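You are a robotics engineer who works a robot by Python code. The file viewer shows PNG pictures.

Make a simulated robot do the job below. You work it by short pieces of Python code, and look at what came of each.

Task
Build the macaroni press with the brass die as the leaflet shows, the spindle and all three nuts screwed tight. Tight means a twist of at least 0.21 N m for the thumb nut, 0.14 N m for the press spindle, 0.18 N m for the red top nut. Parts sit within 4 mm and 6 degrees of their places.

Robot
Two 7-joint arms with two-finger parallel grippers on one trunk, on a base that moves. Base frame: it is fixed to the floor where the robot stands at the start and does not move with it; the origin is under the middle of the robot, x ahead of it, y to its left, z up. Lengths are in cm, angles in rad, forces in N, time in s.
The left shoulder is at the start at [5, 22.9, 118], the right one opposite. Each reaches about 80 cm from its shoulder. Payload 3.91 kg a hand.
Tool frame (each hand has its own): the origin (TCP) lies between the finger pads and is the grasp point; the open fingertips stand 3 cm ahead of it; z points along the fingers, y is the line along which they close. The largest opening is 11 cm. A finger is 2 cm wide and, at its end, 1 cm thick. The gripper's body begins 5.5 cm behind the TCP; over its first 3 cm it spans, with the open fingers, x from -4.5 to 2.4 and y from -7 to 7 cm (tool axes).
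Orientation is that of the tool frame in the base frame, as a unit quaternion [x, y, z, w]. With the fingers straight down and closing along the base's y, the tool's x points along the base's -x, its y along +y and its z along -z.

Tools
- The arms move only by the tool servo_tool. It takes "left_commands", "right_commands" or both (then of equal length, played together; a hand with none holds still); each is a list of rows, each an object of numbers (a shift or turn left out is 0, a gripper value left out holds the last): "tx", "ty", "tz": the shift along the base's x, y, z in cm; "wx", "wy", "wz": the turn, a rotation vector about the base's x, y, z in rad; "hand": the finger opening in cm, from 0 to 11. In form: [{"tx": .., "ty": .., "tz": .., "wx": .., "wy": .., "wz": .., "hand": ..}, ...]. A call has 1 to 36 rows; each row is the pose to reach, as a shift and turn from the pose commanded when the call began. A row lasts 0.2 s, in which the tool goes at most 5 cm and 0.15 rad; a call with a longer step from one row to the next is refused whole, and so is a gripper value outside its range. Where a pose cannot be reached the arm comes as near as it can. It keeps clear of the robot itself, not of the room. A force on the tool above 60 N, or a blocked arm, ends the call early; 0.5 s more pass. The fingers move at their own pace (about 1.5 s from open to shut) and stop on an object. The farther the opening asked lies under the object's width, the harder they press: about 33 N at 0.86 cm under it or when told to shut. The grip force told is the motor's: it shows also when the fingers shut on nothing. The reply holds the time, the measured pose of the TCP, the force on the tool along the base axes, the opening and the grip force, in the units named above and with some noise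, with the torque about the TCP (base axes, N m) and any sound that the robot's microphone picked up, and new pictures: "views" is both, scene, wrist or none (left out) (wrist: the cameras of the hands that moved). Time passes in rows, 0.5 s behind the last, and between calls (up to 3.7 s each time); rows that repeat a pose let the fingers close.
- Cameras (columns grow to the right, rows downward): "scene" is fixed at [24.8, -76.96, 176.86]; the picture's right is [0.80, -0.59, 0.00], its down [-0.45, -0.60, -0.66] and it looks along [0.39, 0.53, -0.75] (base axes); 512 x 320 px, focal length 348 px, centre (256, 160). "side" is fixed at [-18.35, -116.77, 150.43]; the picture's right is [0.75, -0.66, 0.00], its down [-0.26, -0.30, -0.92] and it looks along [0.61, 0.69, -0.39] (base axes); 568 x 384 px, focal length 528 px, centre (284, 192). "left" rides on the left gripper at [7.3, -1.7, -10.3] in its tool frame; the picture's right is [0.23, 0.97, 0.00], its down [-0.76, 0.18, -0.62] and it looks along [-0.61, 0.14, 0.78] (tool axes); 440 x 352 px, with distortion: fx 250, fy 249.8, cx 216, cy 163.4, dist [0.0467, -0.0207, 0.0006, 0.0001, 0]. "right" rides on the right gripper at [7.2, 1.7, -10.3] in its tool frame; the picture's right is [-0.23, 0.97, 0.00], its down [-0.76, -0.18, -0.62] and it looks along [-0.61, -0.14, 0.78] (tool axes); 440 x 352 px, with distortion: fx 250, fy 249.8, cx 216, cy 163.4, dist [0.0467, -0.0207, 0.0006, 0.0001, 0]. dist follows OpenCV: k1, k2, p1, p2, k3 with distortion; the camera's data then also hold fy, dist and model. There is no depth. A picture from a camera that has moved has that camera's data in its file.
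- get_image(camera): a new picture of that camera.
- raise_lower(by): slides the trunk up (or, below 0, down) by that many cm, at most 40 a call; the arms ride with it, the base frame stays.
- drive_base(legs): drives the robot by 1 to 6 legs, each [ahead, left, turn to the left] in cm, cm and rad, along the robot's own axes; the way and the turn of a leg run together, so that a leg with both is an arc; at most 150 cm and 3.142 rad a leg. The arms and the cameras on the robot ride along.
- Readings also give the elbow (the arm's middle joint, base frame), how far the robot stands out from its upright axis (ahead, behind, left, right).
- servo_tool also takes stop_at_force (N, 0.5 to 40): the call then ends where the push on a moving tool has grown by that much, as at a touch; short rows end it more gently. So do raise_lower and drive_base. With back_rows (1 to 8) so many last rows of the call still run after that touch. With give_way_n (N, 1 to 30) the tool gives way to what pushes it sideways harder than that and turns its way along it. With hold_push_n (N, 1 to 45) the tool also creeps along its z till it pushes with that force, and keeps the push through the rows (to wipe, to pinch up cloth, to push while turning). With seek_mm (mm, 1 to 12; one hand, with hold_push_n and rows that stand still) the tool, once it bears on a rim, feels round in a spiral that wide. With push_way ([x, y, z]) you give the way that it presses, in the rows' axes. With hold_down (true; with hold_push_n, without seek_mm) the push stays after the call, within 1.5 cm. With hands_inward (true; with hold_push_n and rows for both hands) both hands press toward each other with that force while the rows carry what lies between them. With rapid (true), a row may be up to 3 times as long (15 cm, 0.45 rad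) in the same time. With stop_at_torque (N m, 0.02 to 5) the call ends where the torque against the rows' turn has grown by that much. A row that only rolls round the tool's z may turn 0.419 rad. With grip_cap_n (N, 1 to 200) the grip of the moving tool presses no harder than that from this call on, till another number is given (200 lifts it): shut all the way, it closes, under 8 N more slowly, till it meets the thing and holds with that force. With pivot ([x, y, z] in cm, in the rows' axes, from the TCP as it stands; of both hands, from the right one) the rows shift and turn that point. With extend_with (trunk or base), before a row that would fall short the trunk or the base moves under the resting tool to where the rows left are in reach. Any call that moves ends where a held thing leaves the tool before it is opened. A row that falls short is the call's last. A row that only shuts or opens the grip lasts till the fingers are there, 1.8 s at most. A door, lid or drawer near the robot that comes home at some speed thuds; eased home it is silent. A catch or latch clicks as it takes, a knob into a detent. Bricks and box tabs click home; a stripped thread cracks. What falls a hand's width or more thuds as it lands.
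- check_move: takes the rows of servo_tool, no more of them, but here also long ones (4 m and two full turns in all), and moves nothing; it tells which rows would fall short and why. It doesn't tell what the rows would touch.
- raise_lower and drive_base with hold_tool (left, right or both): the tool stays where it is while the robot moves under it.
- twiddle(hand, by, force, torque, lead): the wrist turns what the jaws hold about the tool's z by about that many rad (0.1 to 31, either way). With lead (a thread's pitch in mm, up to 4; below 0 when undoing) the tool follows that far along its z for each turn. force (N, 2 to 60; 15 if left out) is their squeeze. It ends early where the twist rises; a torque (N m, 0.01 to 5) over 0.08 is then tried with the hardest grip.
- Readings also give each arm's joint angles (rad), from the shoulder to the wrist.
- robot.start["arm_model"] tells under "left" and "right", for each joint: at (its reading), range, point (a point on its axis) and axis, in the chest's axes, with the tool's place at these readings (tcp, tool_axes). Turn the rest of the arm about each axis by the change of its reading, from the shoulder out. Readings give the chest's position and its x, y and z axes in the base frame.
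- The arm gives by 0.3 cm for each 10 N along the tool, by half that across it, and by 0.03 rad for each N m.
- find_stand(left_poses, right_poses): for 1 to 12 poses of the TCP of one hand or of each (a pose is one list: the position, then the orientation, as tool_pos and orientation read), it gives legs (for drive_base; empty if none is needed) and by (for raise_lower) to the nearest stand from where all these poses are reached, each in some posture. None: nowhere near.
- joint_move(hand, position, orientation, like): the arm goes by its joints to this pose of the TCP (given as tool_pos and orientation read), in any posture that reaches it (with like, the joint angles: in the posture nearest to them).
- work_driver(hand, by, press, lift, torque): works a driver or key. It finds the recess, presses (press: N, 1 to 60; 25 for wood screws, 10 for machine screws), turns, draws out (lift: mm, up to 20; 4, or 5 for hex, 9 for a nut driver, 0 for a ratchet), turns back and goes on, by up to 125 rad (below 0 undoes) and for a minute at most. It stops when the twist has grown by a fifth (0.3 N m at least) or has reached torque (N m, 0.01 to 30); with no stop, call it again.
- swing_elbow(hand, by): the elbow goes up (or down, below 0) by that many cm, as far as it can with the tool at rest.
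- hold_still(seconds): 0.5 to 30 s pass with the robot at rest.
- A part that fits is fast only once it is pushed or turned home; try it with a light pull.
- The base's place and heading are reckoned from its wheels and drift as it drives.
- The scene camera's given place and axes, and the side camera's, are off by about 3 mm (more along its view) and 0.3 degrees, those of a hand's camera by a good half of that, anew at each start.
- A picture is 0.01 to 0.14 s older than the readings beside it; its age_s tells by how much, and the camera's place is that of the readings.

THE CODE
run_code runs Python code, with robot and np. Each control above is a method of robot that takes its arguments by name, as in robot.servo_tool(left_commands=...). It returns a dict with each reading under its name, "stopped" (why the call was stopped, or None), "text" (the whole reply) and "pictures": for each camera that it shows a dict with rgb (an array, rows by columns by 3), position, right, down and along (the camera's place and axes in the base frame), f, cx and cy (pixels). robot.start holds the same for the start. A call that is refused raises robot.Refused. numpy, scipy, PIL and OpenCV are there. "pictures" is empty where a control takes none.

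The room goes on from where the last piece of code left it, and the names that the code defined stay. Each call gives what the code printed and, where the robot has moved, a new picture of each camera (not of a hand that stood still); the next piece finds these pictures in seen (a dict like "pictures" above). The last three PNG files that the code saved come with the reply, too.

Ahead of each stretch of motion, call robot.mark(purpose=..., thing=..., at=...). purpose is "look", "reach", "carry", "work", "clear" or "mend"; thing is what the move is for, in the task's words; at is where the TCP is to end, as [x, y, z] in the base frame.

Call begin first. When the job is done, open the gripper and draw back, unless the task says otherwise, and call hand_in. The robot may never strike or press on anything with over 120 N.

Request:
begin()

```text
The code runs in /workdir/runs/start0.
time_s: 0.0
left_tool_pos: [45.37, -1.35, 111.74]
left_orientation: [-0.001, 1.0, -0.001, 0.0]
left_wrist_force: [-0.2, 0.2, -0.6]
left_ft_torque: [-0.01, 0.0, 0.02]
left_finger_gap: 11.01
left_finger_force: 0.1
left_joint angles: [1.847, 0.175, -1.531, 1.419, -1.314, 1.696, -1.874]
left_elbow: [34.8, 26.52, 126.42]
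right_tool_pos: [31.44, -27.28, 120.24]
right_orientation: [0.0, 1.0, 0.0, 0.0]
right_wrist_force: [-0.2, 0.9, 0.0]
right_ft_torque: [0.02, 0.01, 0.03]
right_finger_gap: 11.01
right_finger_force: 0.1
right_joint angles: [-0.059, 2.262, 0.529, 2.087, -0.766, 1.55, -2.421]
right_elbow: [8.06, -46.12, 138.69]
trunk travel left (down, up): [-40.0, 10.3]
robot x, y, heading: [0.15, -0.3, -0.003]
stands out: [49.9, 29.5, 32.1, 53.6]
chest position: [0.15, 0.0, 117.93]
chest axes: [[1.0, 0.0, 0.0], [0.0, 1.0, 0.0], [0.0, 0.0, 1.0]]
at 0 s; pictures: scene, right, left, side
```

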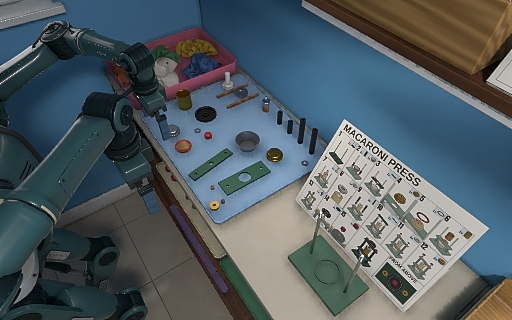

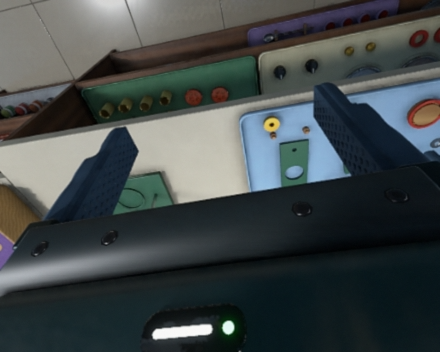

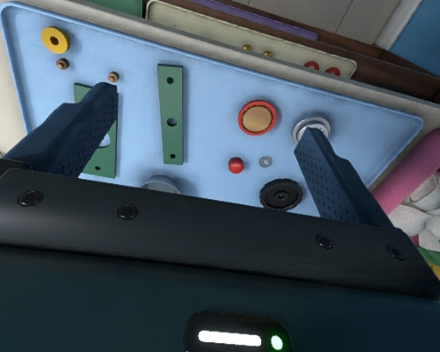

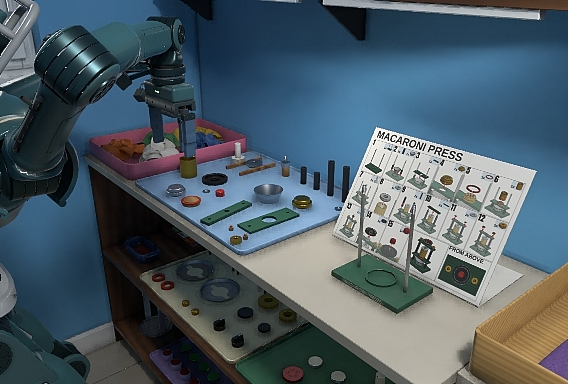

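```python
import cv2, numpy as np
from PIL import Image
print(robot.start.keys())
P=robot.start['pictures']
for k,v in P.items():
    print(k,{a:(b if a!='rgb' else b.shape) for a,b in v.items()})
def crop(rgb,x0,y0,x1,y1,s,name,interp=cv2.INTER_LANCZOS4):
    im=cv2.resize(rgb[y0:y1,x0:x1],None,fx=s,fy=s,interpolation=interp)
    Image.fromarray(im).save(name)
crop(P['scene']['rgb'],285,110,500,320,5,'a.png')
crop(P['side']['rgb'],320,115,545,320,5,'b.png')
crop(P['scene']['rgb'],130,60,335,230,6,'c.png')
print(robot.start['arm_model'])
```

```text
dict_keys(['stopped', 'text', 'time_s', 'left_tool_pos', 'left_orientation', 'left_wrist_force', 'left_ft_torque', 'left_finger_gap', 'left_finger_force', 'left_joint angles', 'left_elbow', 'right_tool_pos', 'right_orientation', 'right_wrist_force', 'right_ft_torque', 'right_finger_gap', 'right_finger_force', 'right_joint angles', 'right_elbow', 'trunk travel left (down, up)', 'robot x, y, heading', 'stands out', 'chest position', 'chest axes', 'pictures', 'arm_model'])
scene {'position': array([ 24.8 , -76.96, 176.86]), 'right': array([ 0.8038, -0.595 ,  0.    ]), 'down': array([-0.4469, -0.6037, -0.6602]), 'along': array([ 0.3928,  0.5307, -0.7511]), 'f': 347.6, 'cx': 256.0, 'cy': 160.0, 'age_s': 0.044, 'rgb': (320, 512, 3)}
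right {'position': array([ 24.17, -25.78, 130.6 ]), 'right': array([ 2.268e-01,  9.739e-01, -3.000e-04]), 'down': array([ 0.7614, -0.1771,  0.6235]), 'along': array([ 0.6073, -0.1417, -0.7818]), 'f': 250.0, 'cx': 216.0, 'cy': 163.4, 'fy': 249.8, 'dist': array([ 0.0467, -0.0207,  0.0006,  0.0001,  0.    ]), 'model': 'radial', 'age_s': 0.035, 'rgb': (352, 440, 3)}
left {'position': array([ 38.19,  -3.21, 122.09]), 'right': array([-2.270e-01,  9.739e-01, -7.000e-04]), 'down': array([0.7617, 0.178 , 0.623 ]), 'along': array([ 0.6069,  0.1408, -0.7822]), 'f': 250.0, 'cx': 216.0, 'cy': 163.4, 'fy': 249.8, 'dist': array([ 0.0467, -0.0207,  0.0006,  0.0001,  0.    ]), 'model': 'radial', 'age_s': 0.04, 'rgb': (352, 440, 3)}
side {'position': array([ -18.35, -116.77,  150.43]), 'right': array([ 0.7479, -0.6639,  0.    ]), 'down': array([-0.262 , -0.2952, -0.9188]), 'along': array([ 0.6099,  0.6871, -0.3947]), 'f': 527.5, 'cx': 284.0, 'cy': 192.0, 'age_s': 0.043, 'rgb': (384, 568, 3)}
{'left': {'at': [1.84673, 0.17488, -1.53135, 1.41965, -1.31353, 1.69594, -1.87483], 'range': [[-1.15192, 2.96706], [-0.40143, 2.56563], [-2.56563, 2.56563], [0.03491, 2.51327], [-2.86234, 2.86234], [-2.00713, 2.00713], [-3.00197, 3.00197]], 'point': [[5.0, 16.46, 0.0], [5.0, 22.9, 0.0], [13.81, 24.52, 2.5], [34.68, 26.33, 8.49], [39.37, 17.88, 10.19], [45.43, -1.43, 12.74], [45.44, -1.43, 7.24]], 'axis': [[0.0, -1.0, 0.0], [-0.2725, 0.0, 0.9622], [-0.9475, -0.1741, -0.2683], [0.2789, -0.0388, -0.9595], [-0.2975, 0.9465, -0.1248], [0.954, 0.2998, 0.0], [0.0, 0.0, 1.0]], 'slides': [False, False, False, False, False, False, False], 'tcp': [45.44, -1.43, -6.26], 'tool_axes': [[-1.0, -0.0004, 0.0], [-0.0004, 1.0, 0.0], [0.0, 0.0, -1.0]]}, 'right': {'at': [-0.05899, 2.26195, 0.52953, 2.08724, -0.76637, 1.54985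, -2.42025], 'range': [[-1.15192, 2.96706], [-0.40143, 2.56563], [-2.56563, 2.56563], [0.03491, 2.51327], [-2.86234, 2.86234], [-2.00713, 2.00713], [-3.00197, 3.00197]], 'point': [[5.0, -16.46, 0.0], [5.0, -22.9, 0.0], [5.35, -30.07, 5.92], [7.93, -46.14, 20.4], [16.08, -40.82, 21.64], [31.39, -27.35, 21.22], [31.39, -27.35, 15.72]], 'axis': [[0.0, -1.0, 0.0], [-0.9983, 0.0, 0.059], [0.0376, -0.7705, 0.6363], [-0.465, 0.5502, 0.6936], [0.7506, 0.6604, -0.0206], [-0.6606, 0.7508, 0.0004], [0.0, 0.0005, -1.0]], 'slides': [False, False, False, False, False, False, False], 'tcp': [31.39, -27.34, 2.22], 'tool_axes': [[-1.0, -0.0003, 0.0], [-0.0003, 1.0, 0.0005], [0.0, 0.0005, -1.0]]}}
at 0 s; pictures: a.png, b.png, c.png
```

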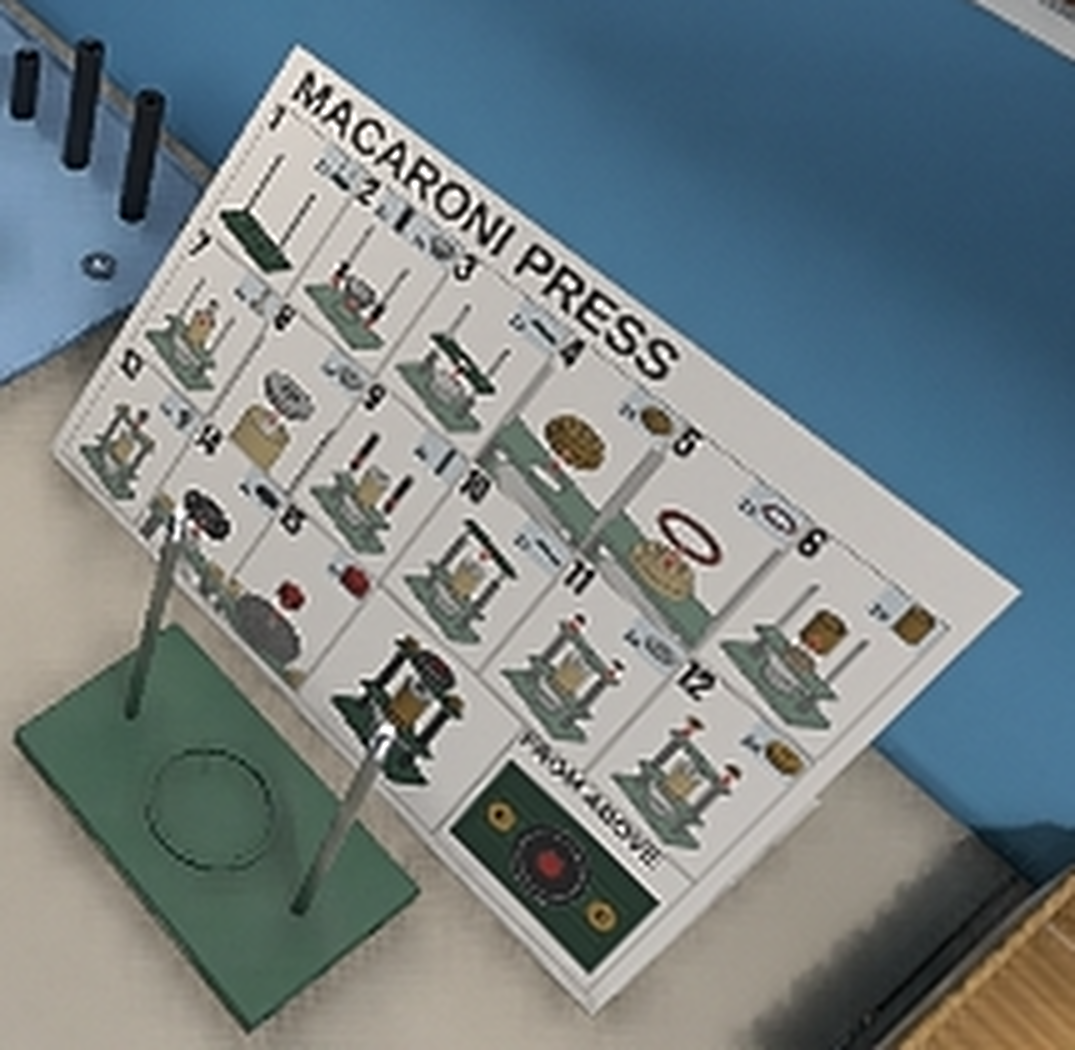

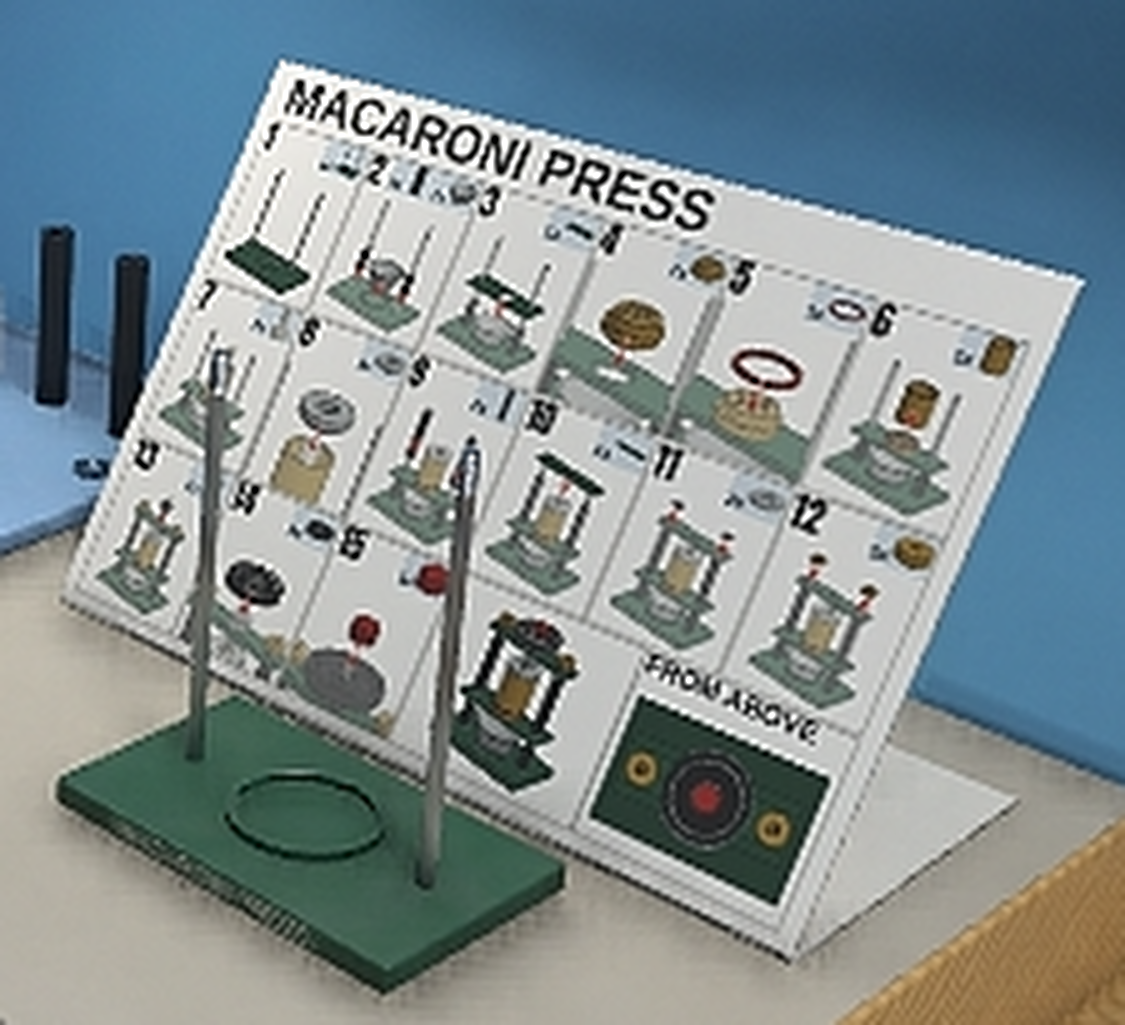

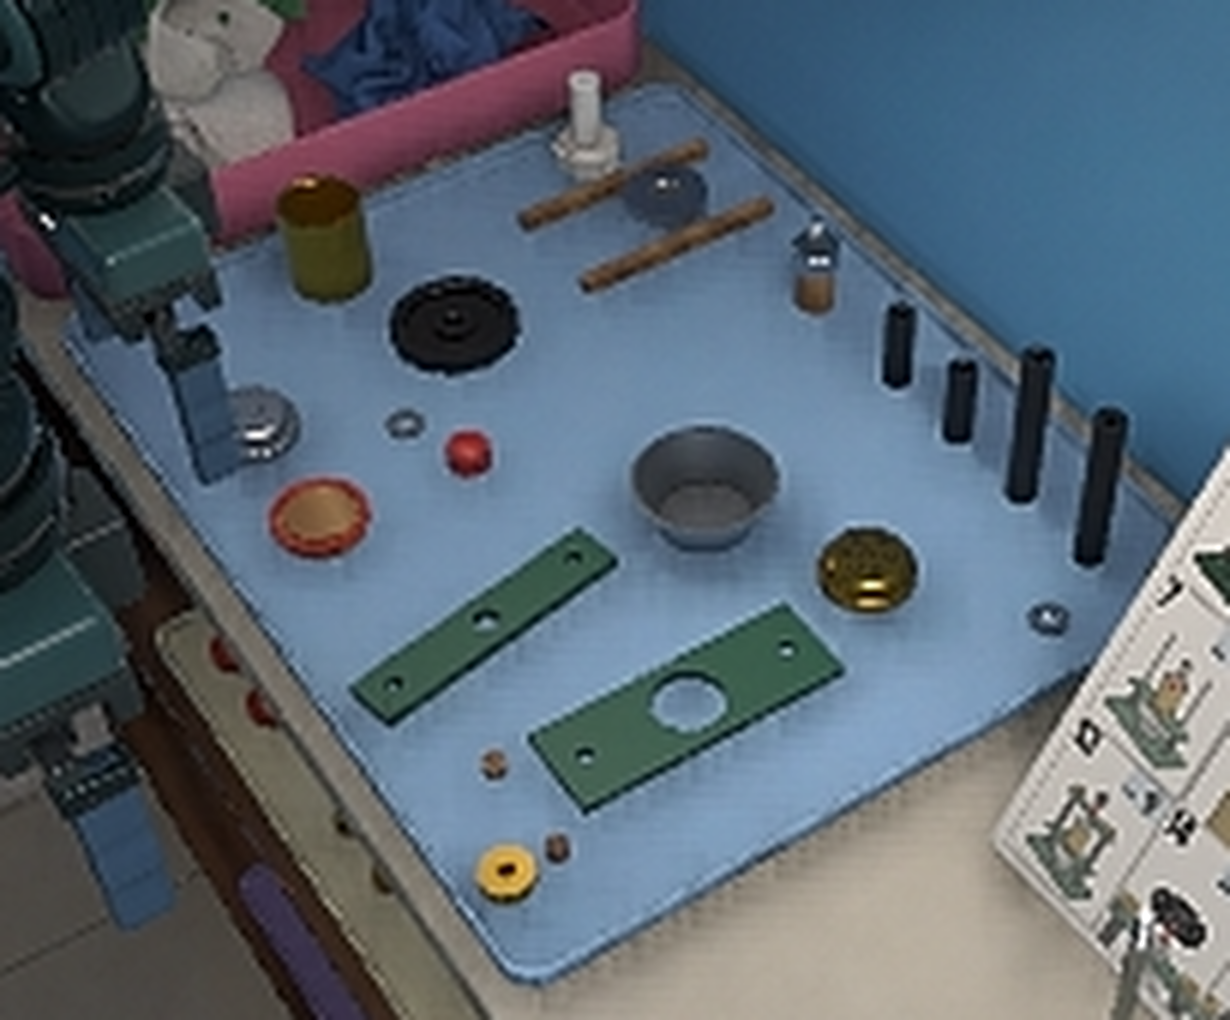

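```python
def grab(cam,n=1):
    ims=[];p=None
    for i in range(n):
        r=robot.get_image(camera=cam)
        p=r['pictures'][cam]; ims.append(p['rgb'].astype(np.float32))
    p=dict(p); p['rgb']=np.clip(np.mean(ims,0)+.5,0,255).astype(np.uint8); p['std']=np.std(ims,0).mean()
    return p
import time
t=time.time()
S0=grab('scene',10); D0=grab('side',10); L0=grab('left',6); R0=grab('right',6)
print(time.time()-t,S0['std'],D0['std'],L0['std'])
r=robot.get_image(camera='scene'); print({k:v for k,v in r.items() if k!='pictures'})
def rect(rgb,src,W,H,name):
    M=cv2.getPerspectiveTransform(np.float32(src),np.float32([[0,0],[W,0],[W,H],[0,H]]))
    im=cv2.warpPerspective(rgb,M,(W,H),flags=cv2.INTER_LANCZOS4)
    Image.fromarray(im).save(name); return im
srcD=np.array([[281,60],[1085,278],[797,962],[60,600]])/5+[320,115]-0.4
srcS=np.array([[297,45],[1020,593],[594,1015],[50,450]])/5+[285,110]-0.4
rect(D0['rgb'],srcD,1500,1100,'a.png');rect(S0['rgb'],srcS,1500,1100,'b.png')
crop(D0['rgb'],125,130,365,265,6,'c.png')
```

```text
19.61127209663391 0.7055855 0.73805624 2.9641566
{'stopped': None, 'text': 'taken', 'taken': ''}
at 0 s; pictures: a.png, b.png, c.png
```

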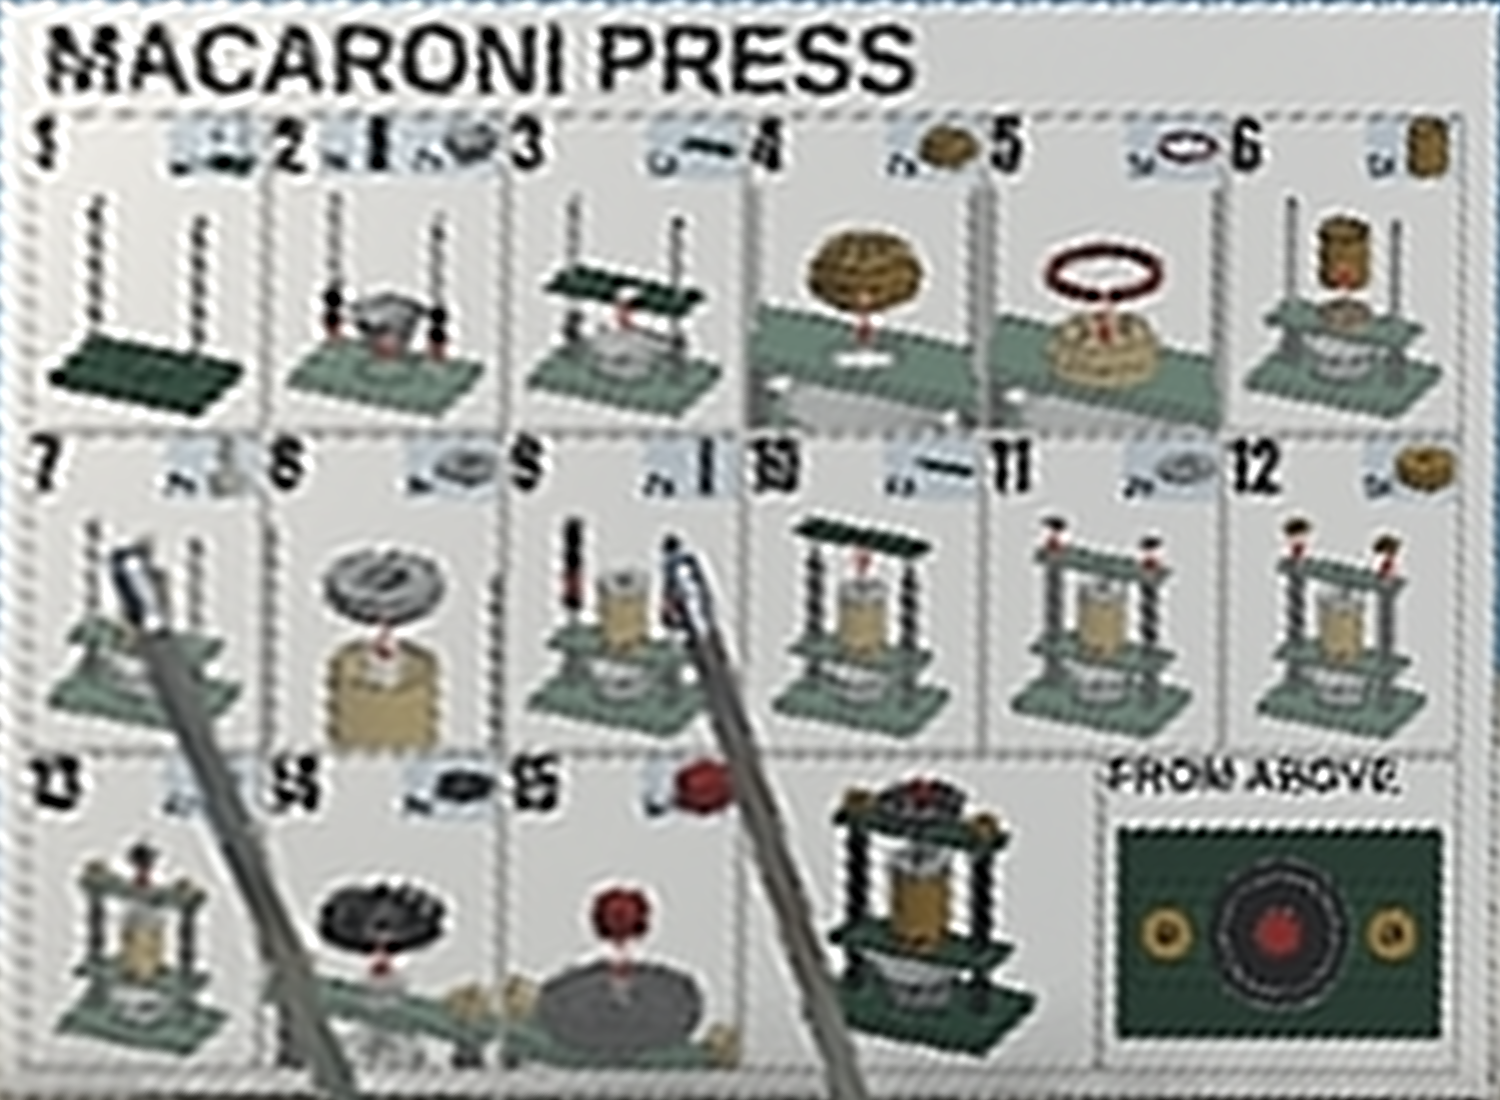

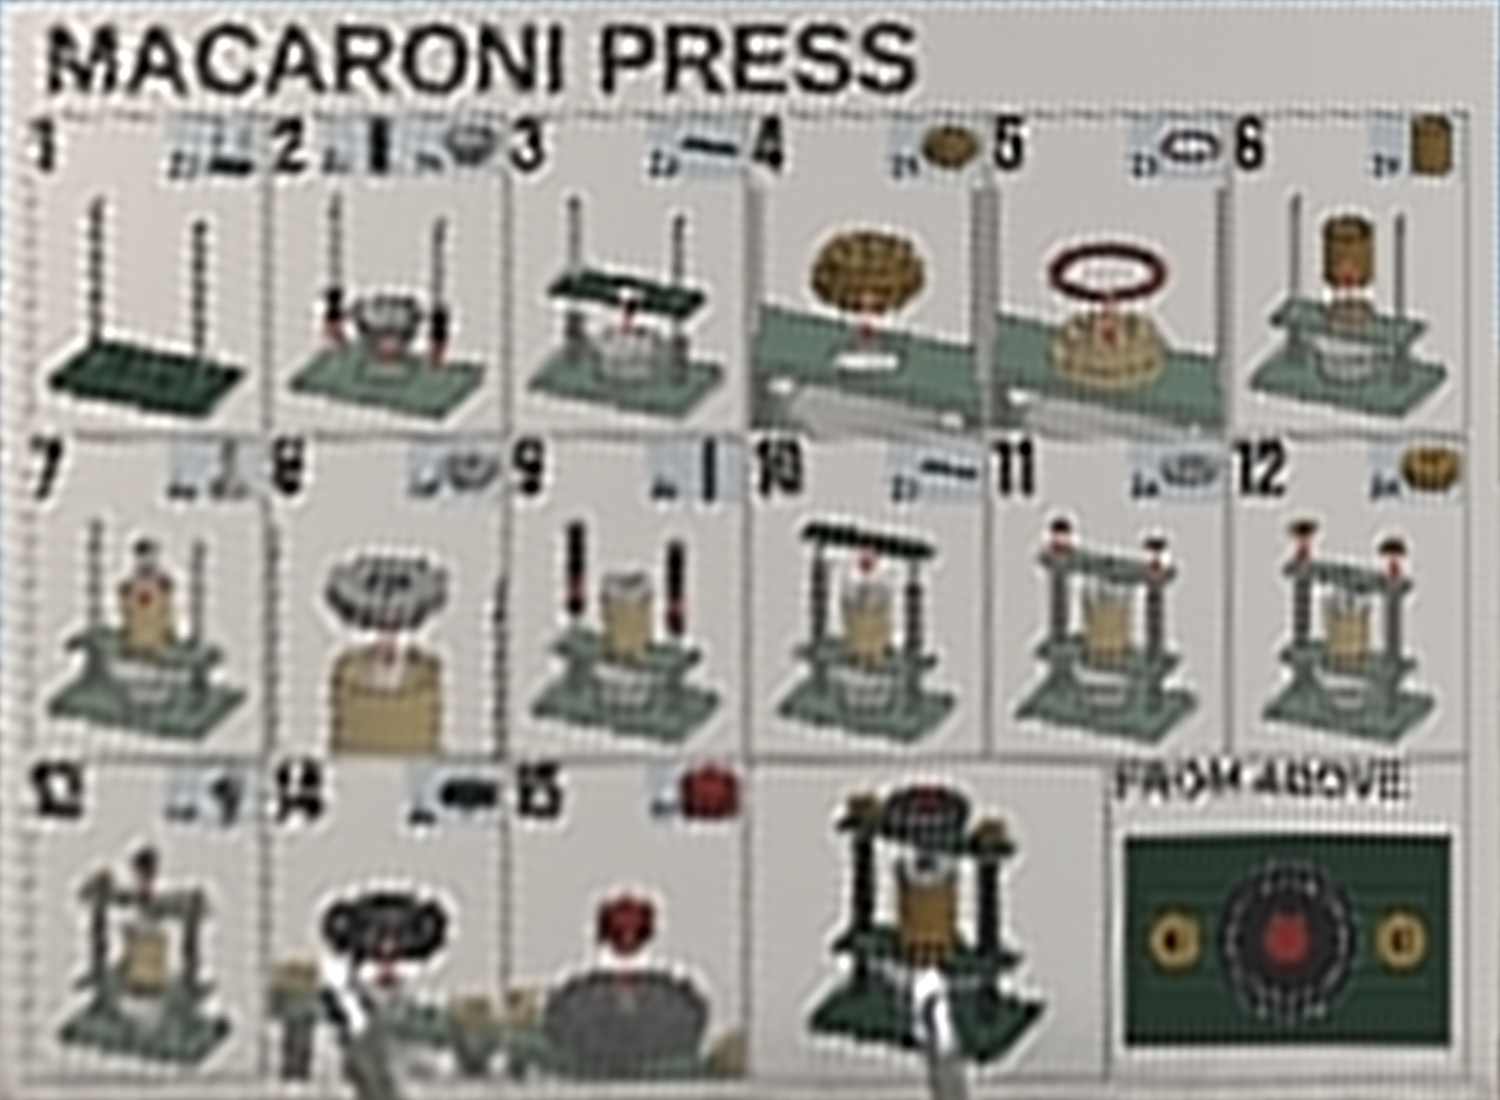

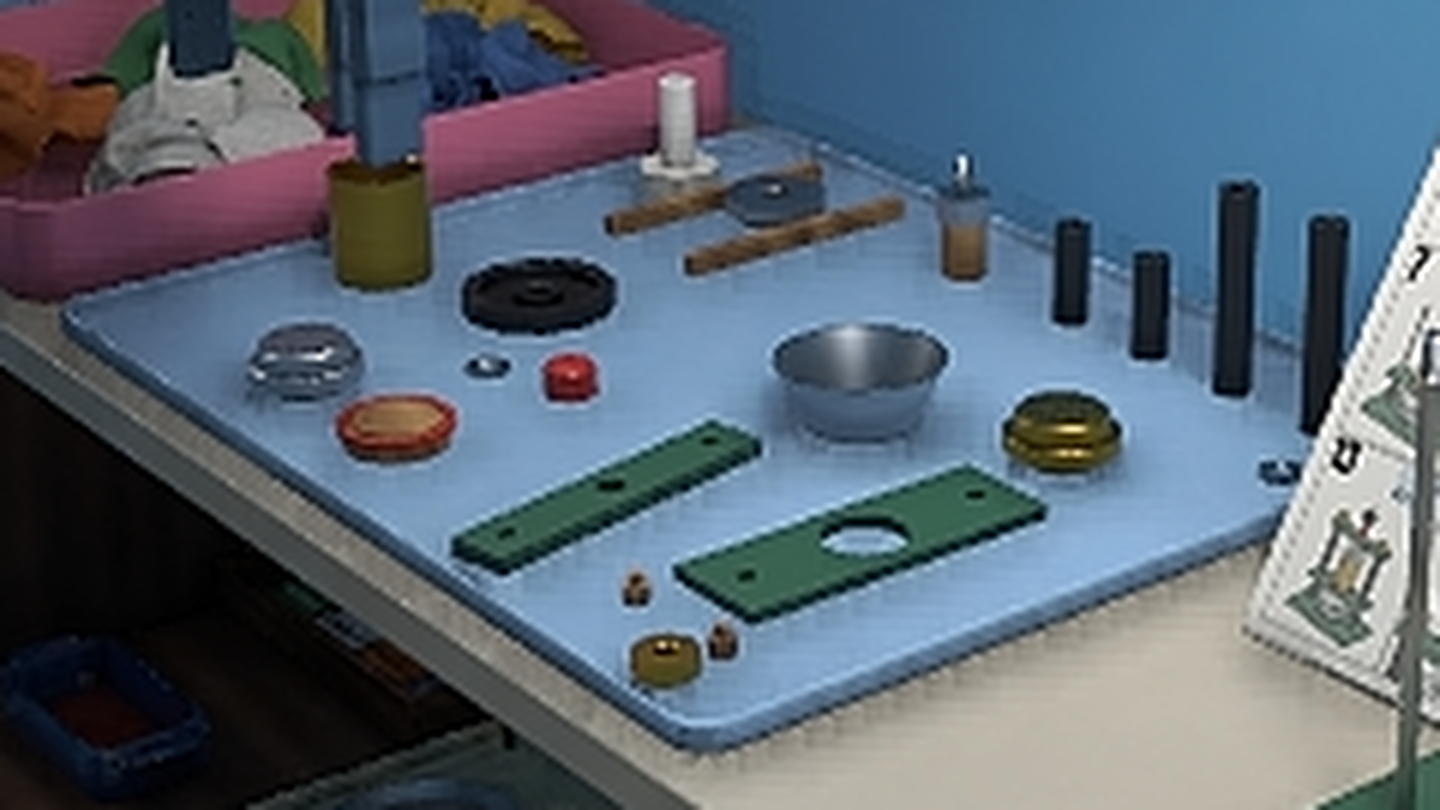

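```python
crop(D0['rgb'],110,225,400,384,5,'a.png')
crop(L0['rgb'],0,0,440,240,3.4,'b.png')
crop(R0['rgb'],0,0,440,240,3.4,'c.png')
```

```text
at 0 s; pictures: a.png, b.png, c.png
```

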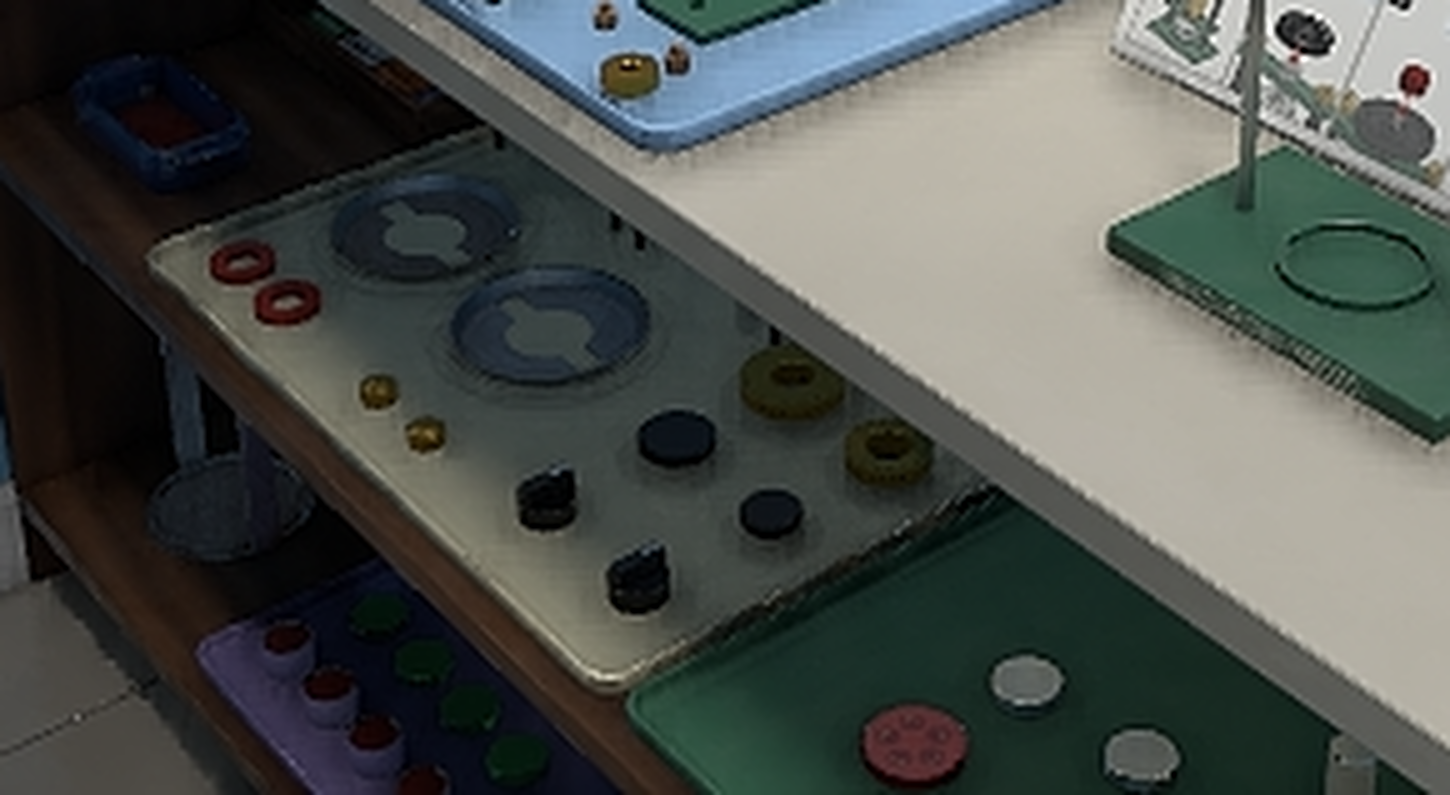

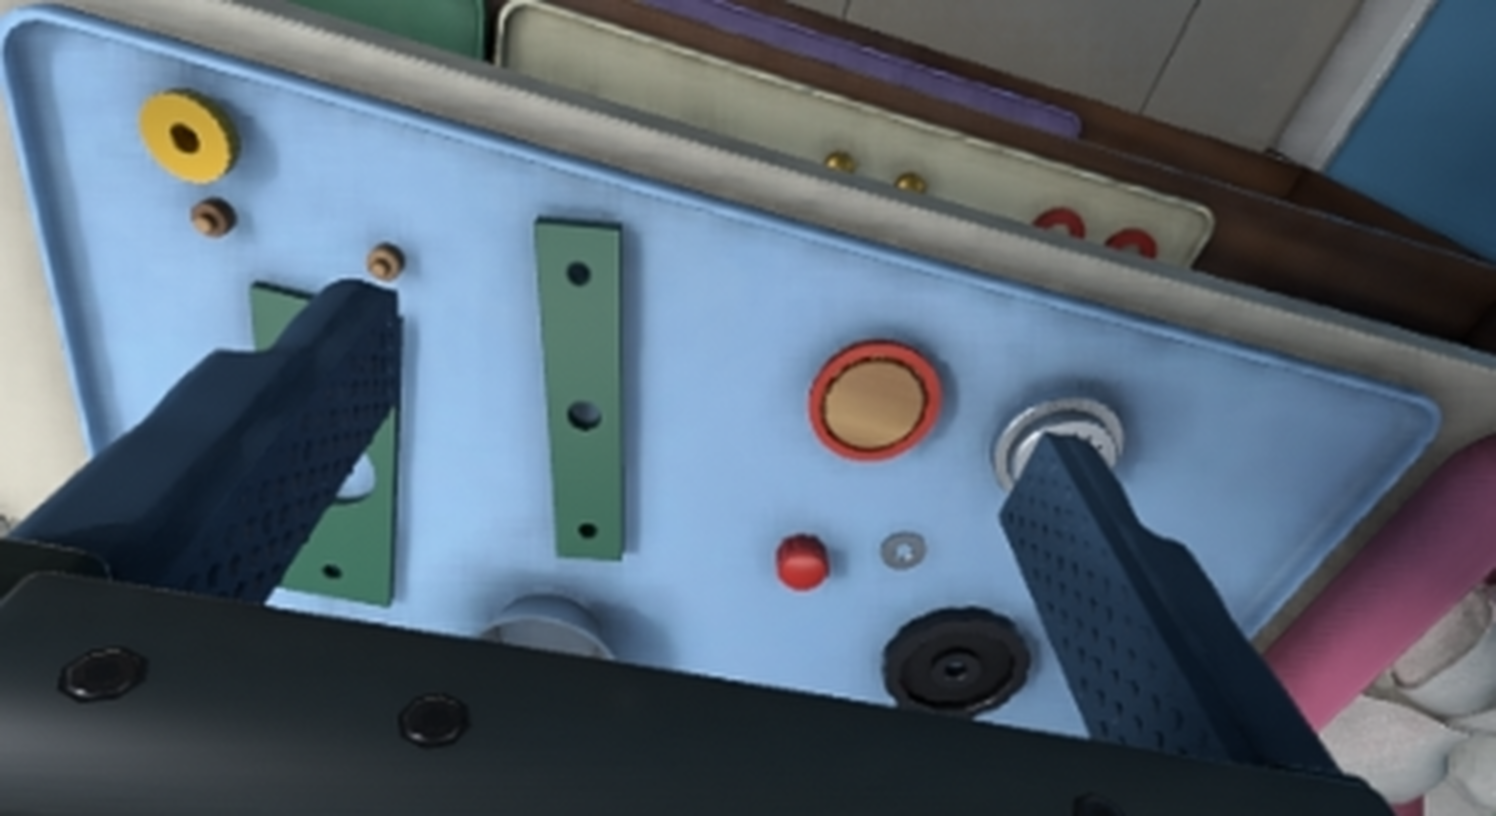

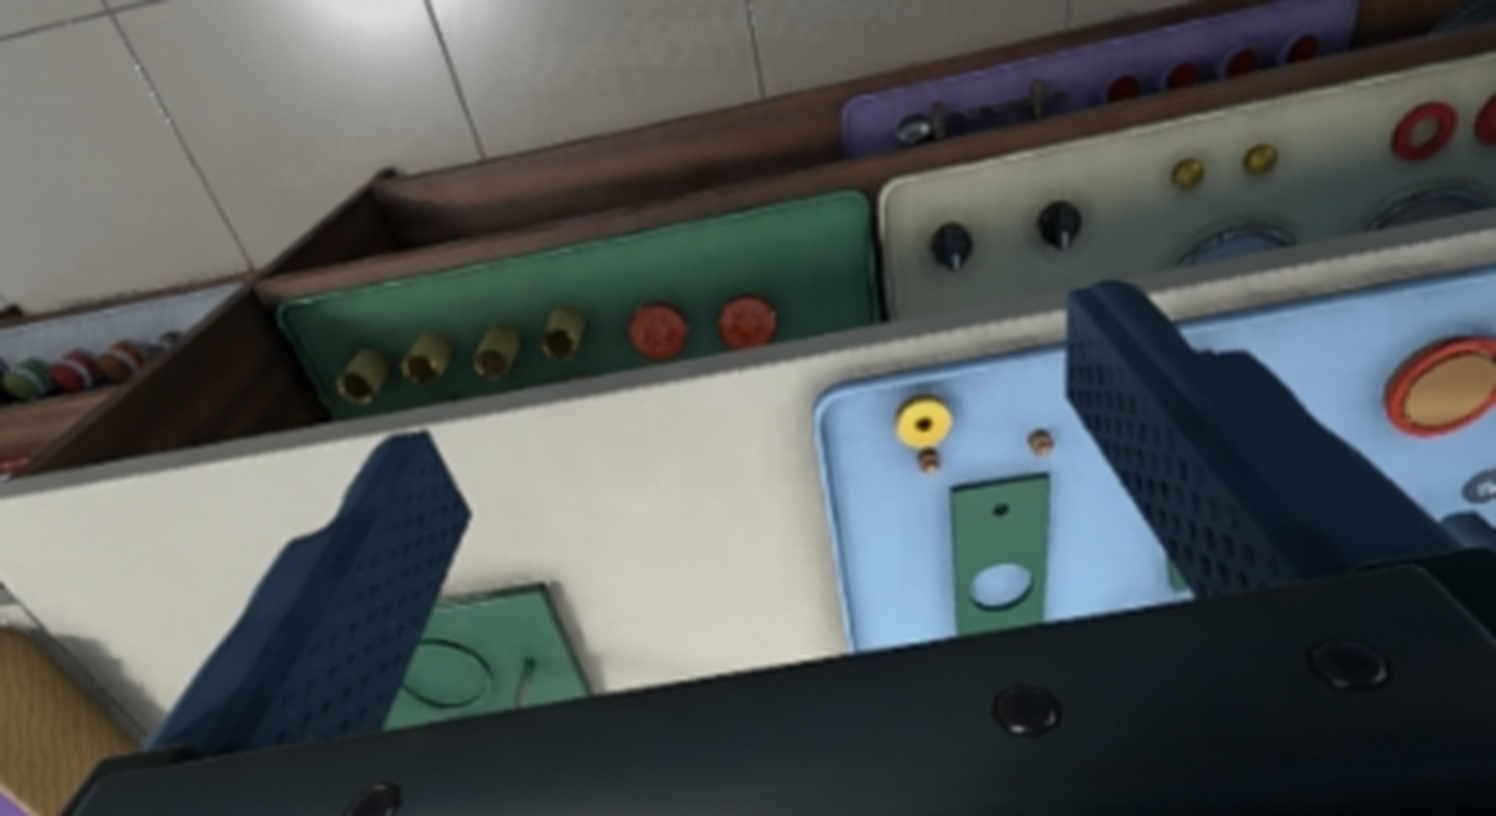

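```python
from scipy.spatial.transform import Rotation as Rot
from scipy.optimize import least_squares
np.set_printoptions(precision=3,suppress=True,linewidth=150)
def Kof(p): return np.array([[p['f'],0,p['cx']],[0,p.get('fy',p['f']),p['cy']],[0,0,1.]])
def Rof(p):
    R=np.array([p['right'],p['down'],p['along']]); u,s,vt=np.linalg.svd(R); return u@vt
def ray(p,uv):
    uv=np.array(uv,float).reshape(-1,1,2)
    n=cv2.undistortPoints(uv,Kof(p),np.array(p.get('dist',np.zeros(5)),float)).reshape(-1,2)
    d=np.c_[n,np.ones(len(n))]@Rof(p); d/=np.linalg.norm(d,axis=1)[:,None]
    return d if len(d)>1 else d[0]
def proj(p,X):
    X=np.array(X,float); one=X.ndim==1
    c=(X.reshape(-1,3)-p['position'])@Rof(p).T
    uv=cv2.projectPoints(c,np.zeros(3),np.zeros(3),Kof(p),np.array(p.get('dist',np.zeros(5)),float))[0].reshape(-1,2)
    return uv[0] if one else uv
def onz(p,uv,z):
    d=ray(p,uv); return p['position']+d*((z-p['position'][2])/d[...,2])[...,None]
def tri(obs):
    A=np.zeros((3,3));b=np.zeros(3)
    for p,uv in obs:
        d=ray(p,uv);M=np.eye(3)-np.outer(d,d);A+=M;b+=M@p['position']
    X=np.linalg.solve(A,b)
    return X,[np.round(proj(p,X)-uv,1) for p,uv in obs]
def cS(x,y): return np.array([130+(x+.5)/6-.5,60+(y+.5)/6-.5])
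def cD(x,y): return np.array([125+(x+.5)/6-.5,130+(y+.5)/6-.5])
def cL(x,y): return np.array([(x+.5)/3.4-.5,(y+.5)/3.4-.5])
pts={'nut1':[(S0,cS(506,869)),(D0,cD(665,648)),(L0,cL(184,138)),(R0,cL(924,424))],
'bar h1':[(S0,cS(394,683)),(D0,cD(507,532)),(L0,cL(578,273))],
'bar h2':[(S0,cS(486,618)),(D0,cD(610,485)),(L0,cL(584,415))],
'bar h3':[(S0,cS(573,556)),(D0,cD(709,440)),(L0,cL(588,530))],
'pl h1':[(S0,cS(585,754)),(D0,cD(746,575)),(R0,cL(1001,510))],
'pl h2':[(S0,cS(688,702)),(D0,cD(864,535)),(R0,cL(1001,584))],
'pl h3':[(S0,cS(786,648)),(D0,cD(975,494)),(L0,cL(332,571))],
'seal':[(S0,cS(320,515)),(D0,cD(397,421)),(L0,cL(874,402))],
'rednut':[(S0,cS(468,448)),(D0,cD(570,366)),(L0,cL(803,568))],
'wash1':[(S0,cS(405,423)),(D0,cD(487,366)),(L0,cL(903,550))],
'wheel':[(S0,cS(455,318)),(D0,cD(540,287)),(L0,cL(956,671))],
'wash2':[(S0,cS(1049,618)),(D0,cD(1281,471))],
'bowl':[(S0,cS(706,478)),(D0,cD(860,357))],
'die':[(S0,cS(868,556)),(D0,cD(1062,412))],
'barrel':[(S0,cS(319,200)),(D0,cD(378,168))],
'piston':[(S0,cS(584,78)),(D0,cD(677,80))],
'lid':[(S0,cS(665,186)),(D0,cD(775,191))],
'spindle':[(S0,cS(817,222)),(D0,cD(963,157))],
's1':[(S0,cS(901,309)),(D0,cD(1073,223))],
's2':[(S0,cS(963,365)),(D0,cD(1151,257))],
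'l1':[(S0,cS(1038,354)),(D0,cD(1239,188))],
'l2':[(S0,cS(1111,416)),(D0,cD(1329,221))],
'peg1':[(S0,cS(495,760)),(D0,cD(636,575)),(L0,cL(381,268))],
}
def aS(x,y): return np.array([285+(x+.5)/5-.5,110+(y+.5)/5-.5])
def aD(x,y): return np.array([320+(x+.5)/5-.5,115+(y+.5)/5-.5])
pts.update({'rodLbase':[(S0,aS(131,715)),(D0,aD(196,756))],'rodRbase':[(S0,aS(298,911)),(D0,aD(426,885))],
'rodLtop':[(S0,aS(181,508)),(D0,aD(221,348))],'rodRtop':[(S0,aS(388,728)),(D0,aD(472,438))],
'ring':[(S0,aS(210,808)),(D0,aD(304,813))],
'c1':[(S0,aS(16,733)),(D0,aD(58,782))],'c2':[(S0,aS(249,1022)),(D0,aD(385,972))],'c3':[(S0,aS(420,890)),(D0,aD(566,868))],
'leafTL':[(S0,aS(297,45)),(D0,aD(281,60))],'leafTR':[(S0,aS(1020,593)),(D0,aD(1085,278))],'leafBR':[(S0,aS(594,1015)),(D0,aD(797,962))],'leafBL':[(S0,aS(50,450)),(D0,aD(60,600))],
})
for k,o in pts.items(): print(k,*tri(o))
```

```text
nut1 [ 50.301 -20.979  87.77 ] [array([0.3, 0. ]), array([-0.2, -0.5]), array([1., 0.]), array([-0.7, -0.4])]
bar h1 [52.027 -6.616 87.293] [array([0.6, 0.2]), array([-0.4, -0.3]), array([ 0.3, -0.5])]
bar h2 [58.555 -5.593 87.281] [array([0.4, 0.3]), array([-0.2, -0.4]), array([ 0.4, -0.4])]
bar h3 [65.113 -4.602 87.309] [array([0.5, 0.4]), array([-0.3, -0.5]), array([ 0.4, -0.3])]
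pl h1 [ 57.966 -16.668  86.945] [array([ 0.5, -0.1]), array([-0.2, -0.4]), array([-0.2, -0.8])]
pl h2 [ 64.555 -16.866  86.726] [array([ 0.3, -0.1]), array([-0.4, -0. ]), array([-0.2, -0.1])]
pl h3 [ 70.97  -17.38   87.118] [array([0.4, 0.3]), array([-0.2, -0.5]), array([ 0.4, -0.5])]
seal [54.912  7.164 87.322] [array([0.5, 0.2]), array([-0.4, -0.2]), array([ 0.2, -0.1])]
rednut [64.82   6.603 87.6  ] [array([0.4, 0. ]), array([-0.4, -0.2]), array([ 0. , -0.3])]
wash1 [63.281 11.818 86.448] [array([0.4, 0.3]), array([-0.2, -0.4]), array([ 0.4, -0.3])]
wheel [70.553 17.602 87.219] [array([0.6, 0.3]), array([-0.4, -0.4]), array([ 0.4, -0.2])]
wash2 [ 85.123 -23.69   85.957] [array([0.1, 0. ]), array([-0.2, -0. ])]
bowl [73.969 -5.45  89.294] [array([0.2, 0. ]), array([-0.2, -0. ])]
die [ 78.379 -15.348  88.294] [array([0.3, 0. ]), array([-0.3, -0. ])]
barrel [67.012 27.768 92.115] [array([0.6, 0.2]), array([-0.7, -0.2])]
piston [88.084 28.427 92.482] [array([0.5, 0.1]), array([-0.6, -0.2])]
lid [89.558 21.118 87.107] [array([0.5, 0.1]), array([-0.6, -0.1])]
spindle [91.155  6.216 92.723] [array([0.3, 0.1]), array([-0.3, -0. ])]
s1 [91.397 -2.237 91.16 ] [array([0.5, 0.1]), array([-0.6, -0.1])]
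s2 [91.258 -8.339 91.006] [array([0.4, 0.1]), array([-0.4, -0. ])]
l1 [ 91.002 -14.638  96.58 ] [array([0.4, 0.1]), array([-0.5, -0. ])]
l2 [ 90.797 -20.905  96.617] [array([0.3, 0. ]), array([-0.3, -0. ])]
peg1 [ 53.636 -14.419  87.441] [array([ 0.2, -0.1]), array([-0.1, -0.1]), array([ 0. , -0.6])]
rodLbase [ 63.442 -50.334  87.425] [array([0., 0.]), array([-0., -0.])]
rodRbase [ 63.036 -63.46   87.238] [array([-0., -0.]), array([ 0., -0.])]
rodLtop [ 63.919 -49.847 107.289] [array([0.1, 0. ]), array([-0.1,  0. ])]
rodRtop [ 62.981 -63.39  107.916] [array([0.1, 0. ]), array([-0.1,  0. ])]
ring [ 63.098 -56.86   87.627] [array([-0., -0.]), array([ 0., -0.])]
c1 [ 57.786 -47.146  86.89 ] [array([-0.1, -0. ]), array([0.2, 0. ])]
c2 [ 57.213 -65.821  86.879] [array([-0.1, -0. ]), array([ 0.1, -0. ])]
c3 [ 69.065 -66.39   86.885] [array([-0.2, -0. ]), array([ 0.2, -0. ])]
leafTL [ 87.546 -33.351 111.928] [array([0.2, 0. ]), array([-0.2,  0. ])]
leafTR [ 86.668 -75.891 112.186] [array([-0.3, -0. ]), array([ 0.2, -0.1])]
leafBR [ 71.817 -75.769  85.755] [array([-0.1, -0. ]), array([ 0.2, -0. ])]
leafBL [ 72.474 -33.227  85.522] [array([0.1, 0. ]), array([-0.1, -0. ])]
at 0 s; pictures: none, as the robot has not moved
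```

```python
def gam(rgb,g=0.7): return (255*(rgb/255.)**g).astype(np.uint8)
crop(gam(S0['rgb']),0,0,512,320,3,'a.png')
crop(gam(D0['rgb']),0,0,568,384,2.8,'b.png')
# top view of the table from both cameras
def ortho(p,x0,x1,y0,y1,z,s):
    xs=np.arange(x1,x0,-1/s); ys=np.arange(y1,y0,-1/s)
    X,Y=np.meshgrid(xs,ys,indexing='ij')
    uv=proj(p,np.c_[X.ravel(),Y.ravel(),np.full(X.size,z)]).reshape(X.shape+(2,)).astype(np.float32)
    return cv2.remap(p['rgb'],uv[...,0],uv[...,1],cv2.INTER_CUBIC)
Image.fromarray(np.vstack([ortho(S0,42,102,-90,50,86,10),ortho(D0,42,102,-90,50,86,10)])).save('c.png')
```

```text
at 0 s; pictures: a.png, b.png, c.png
```

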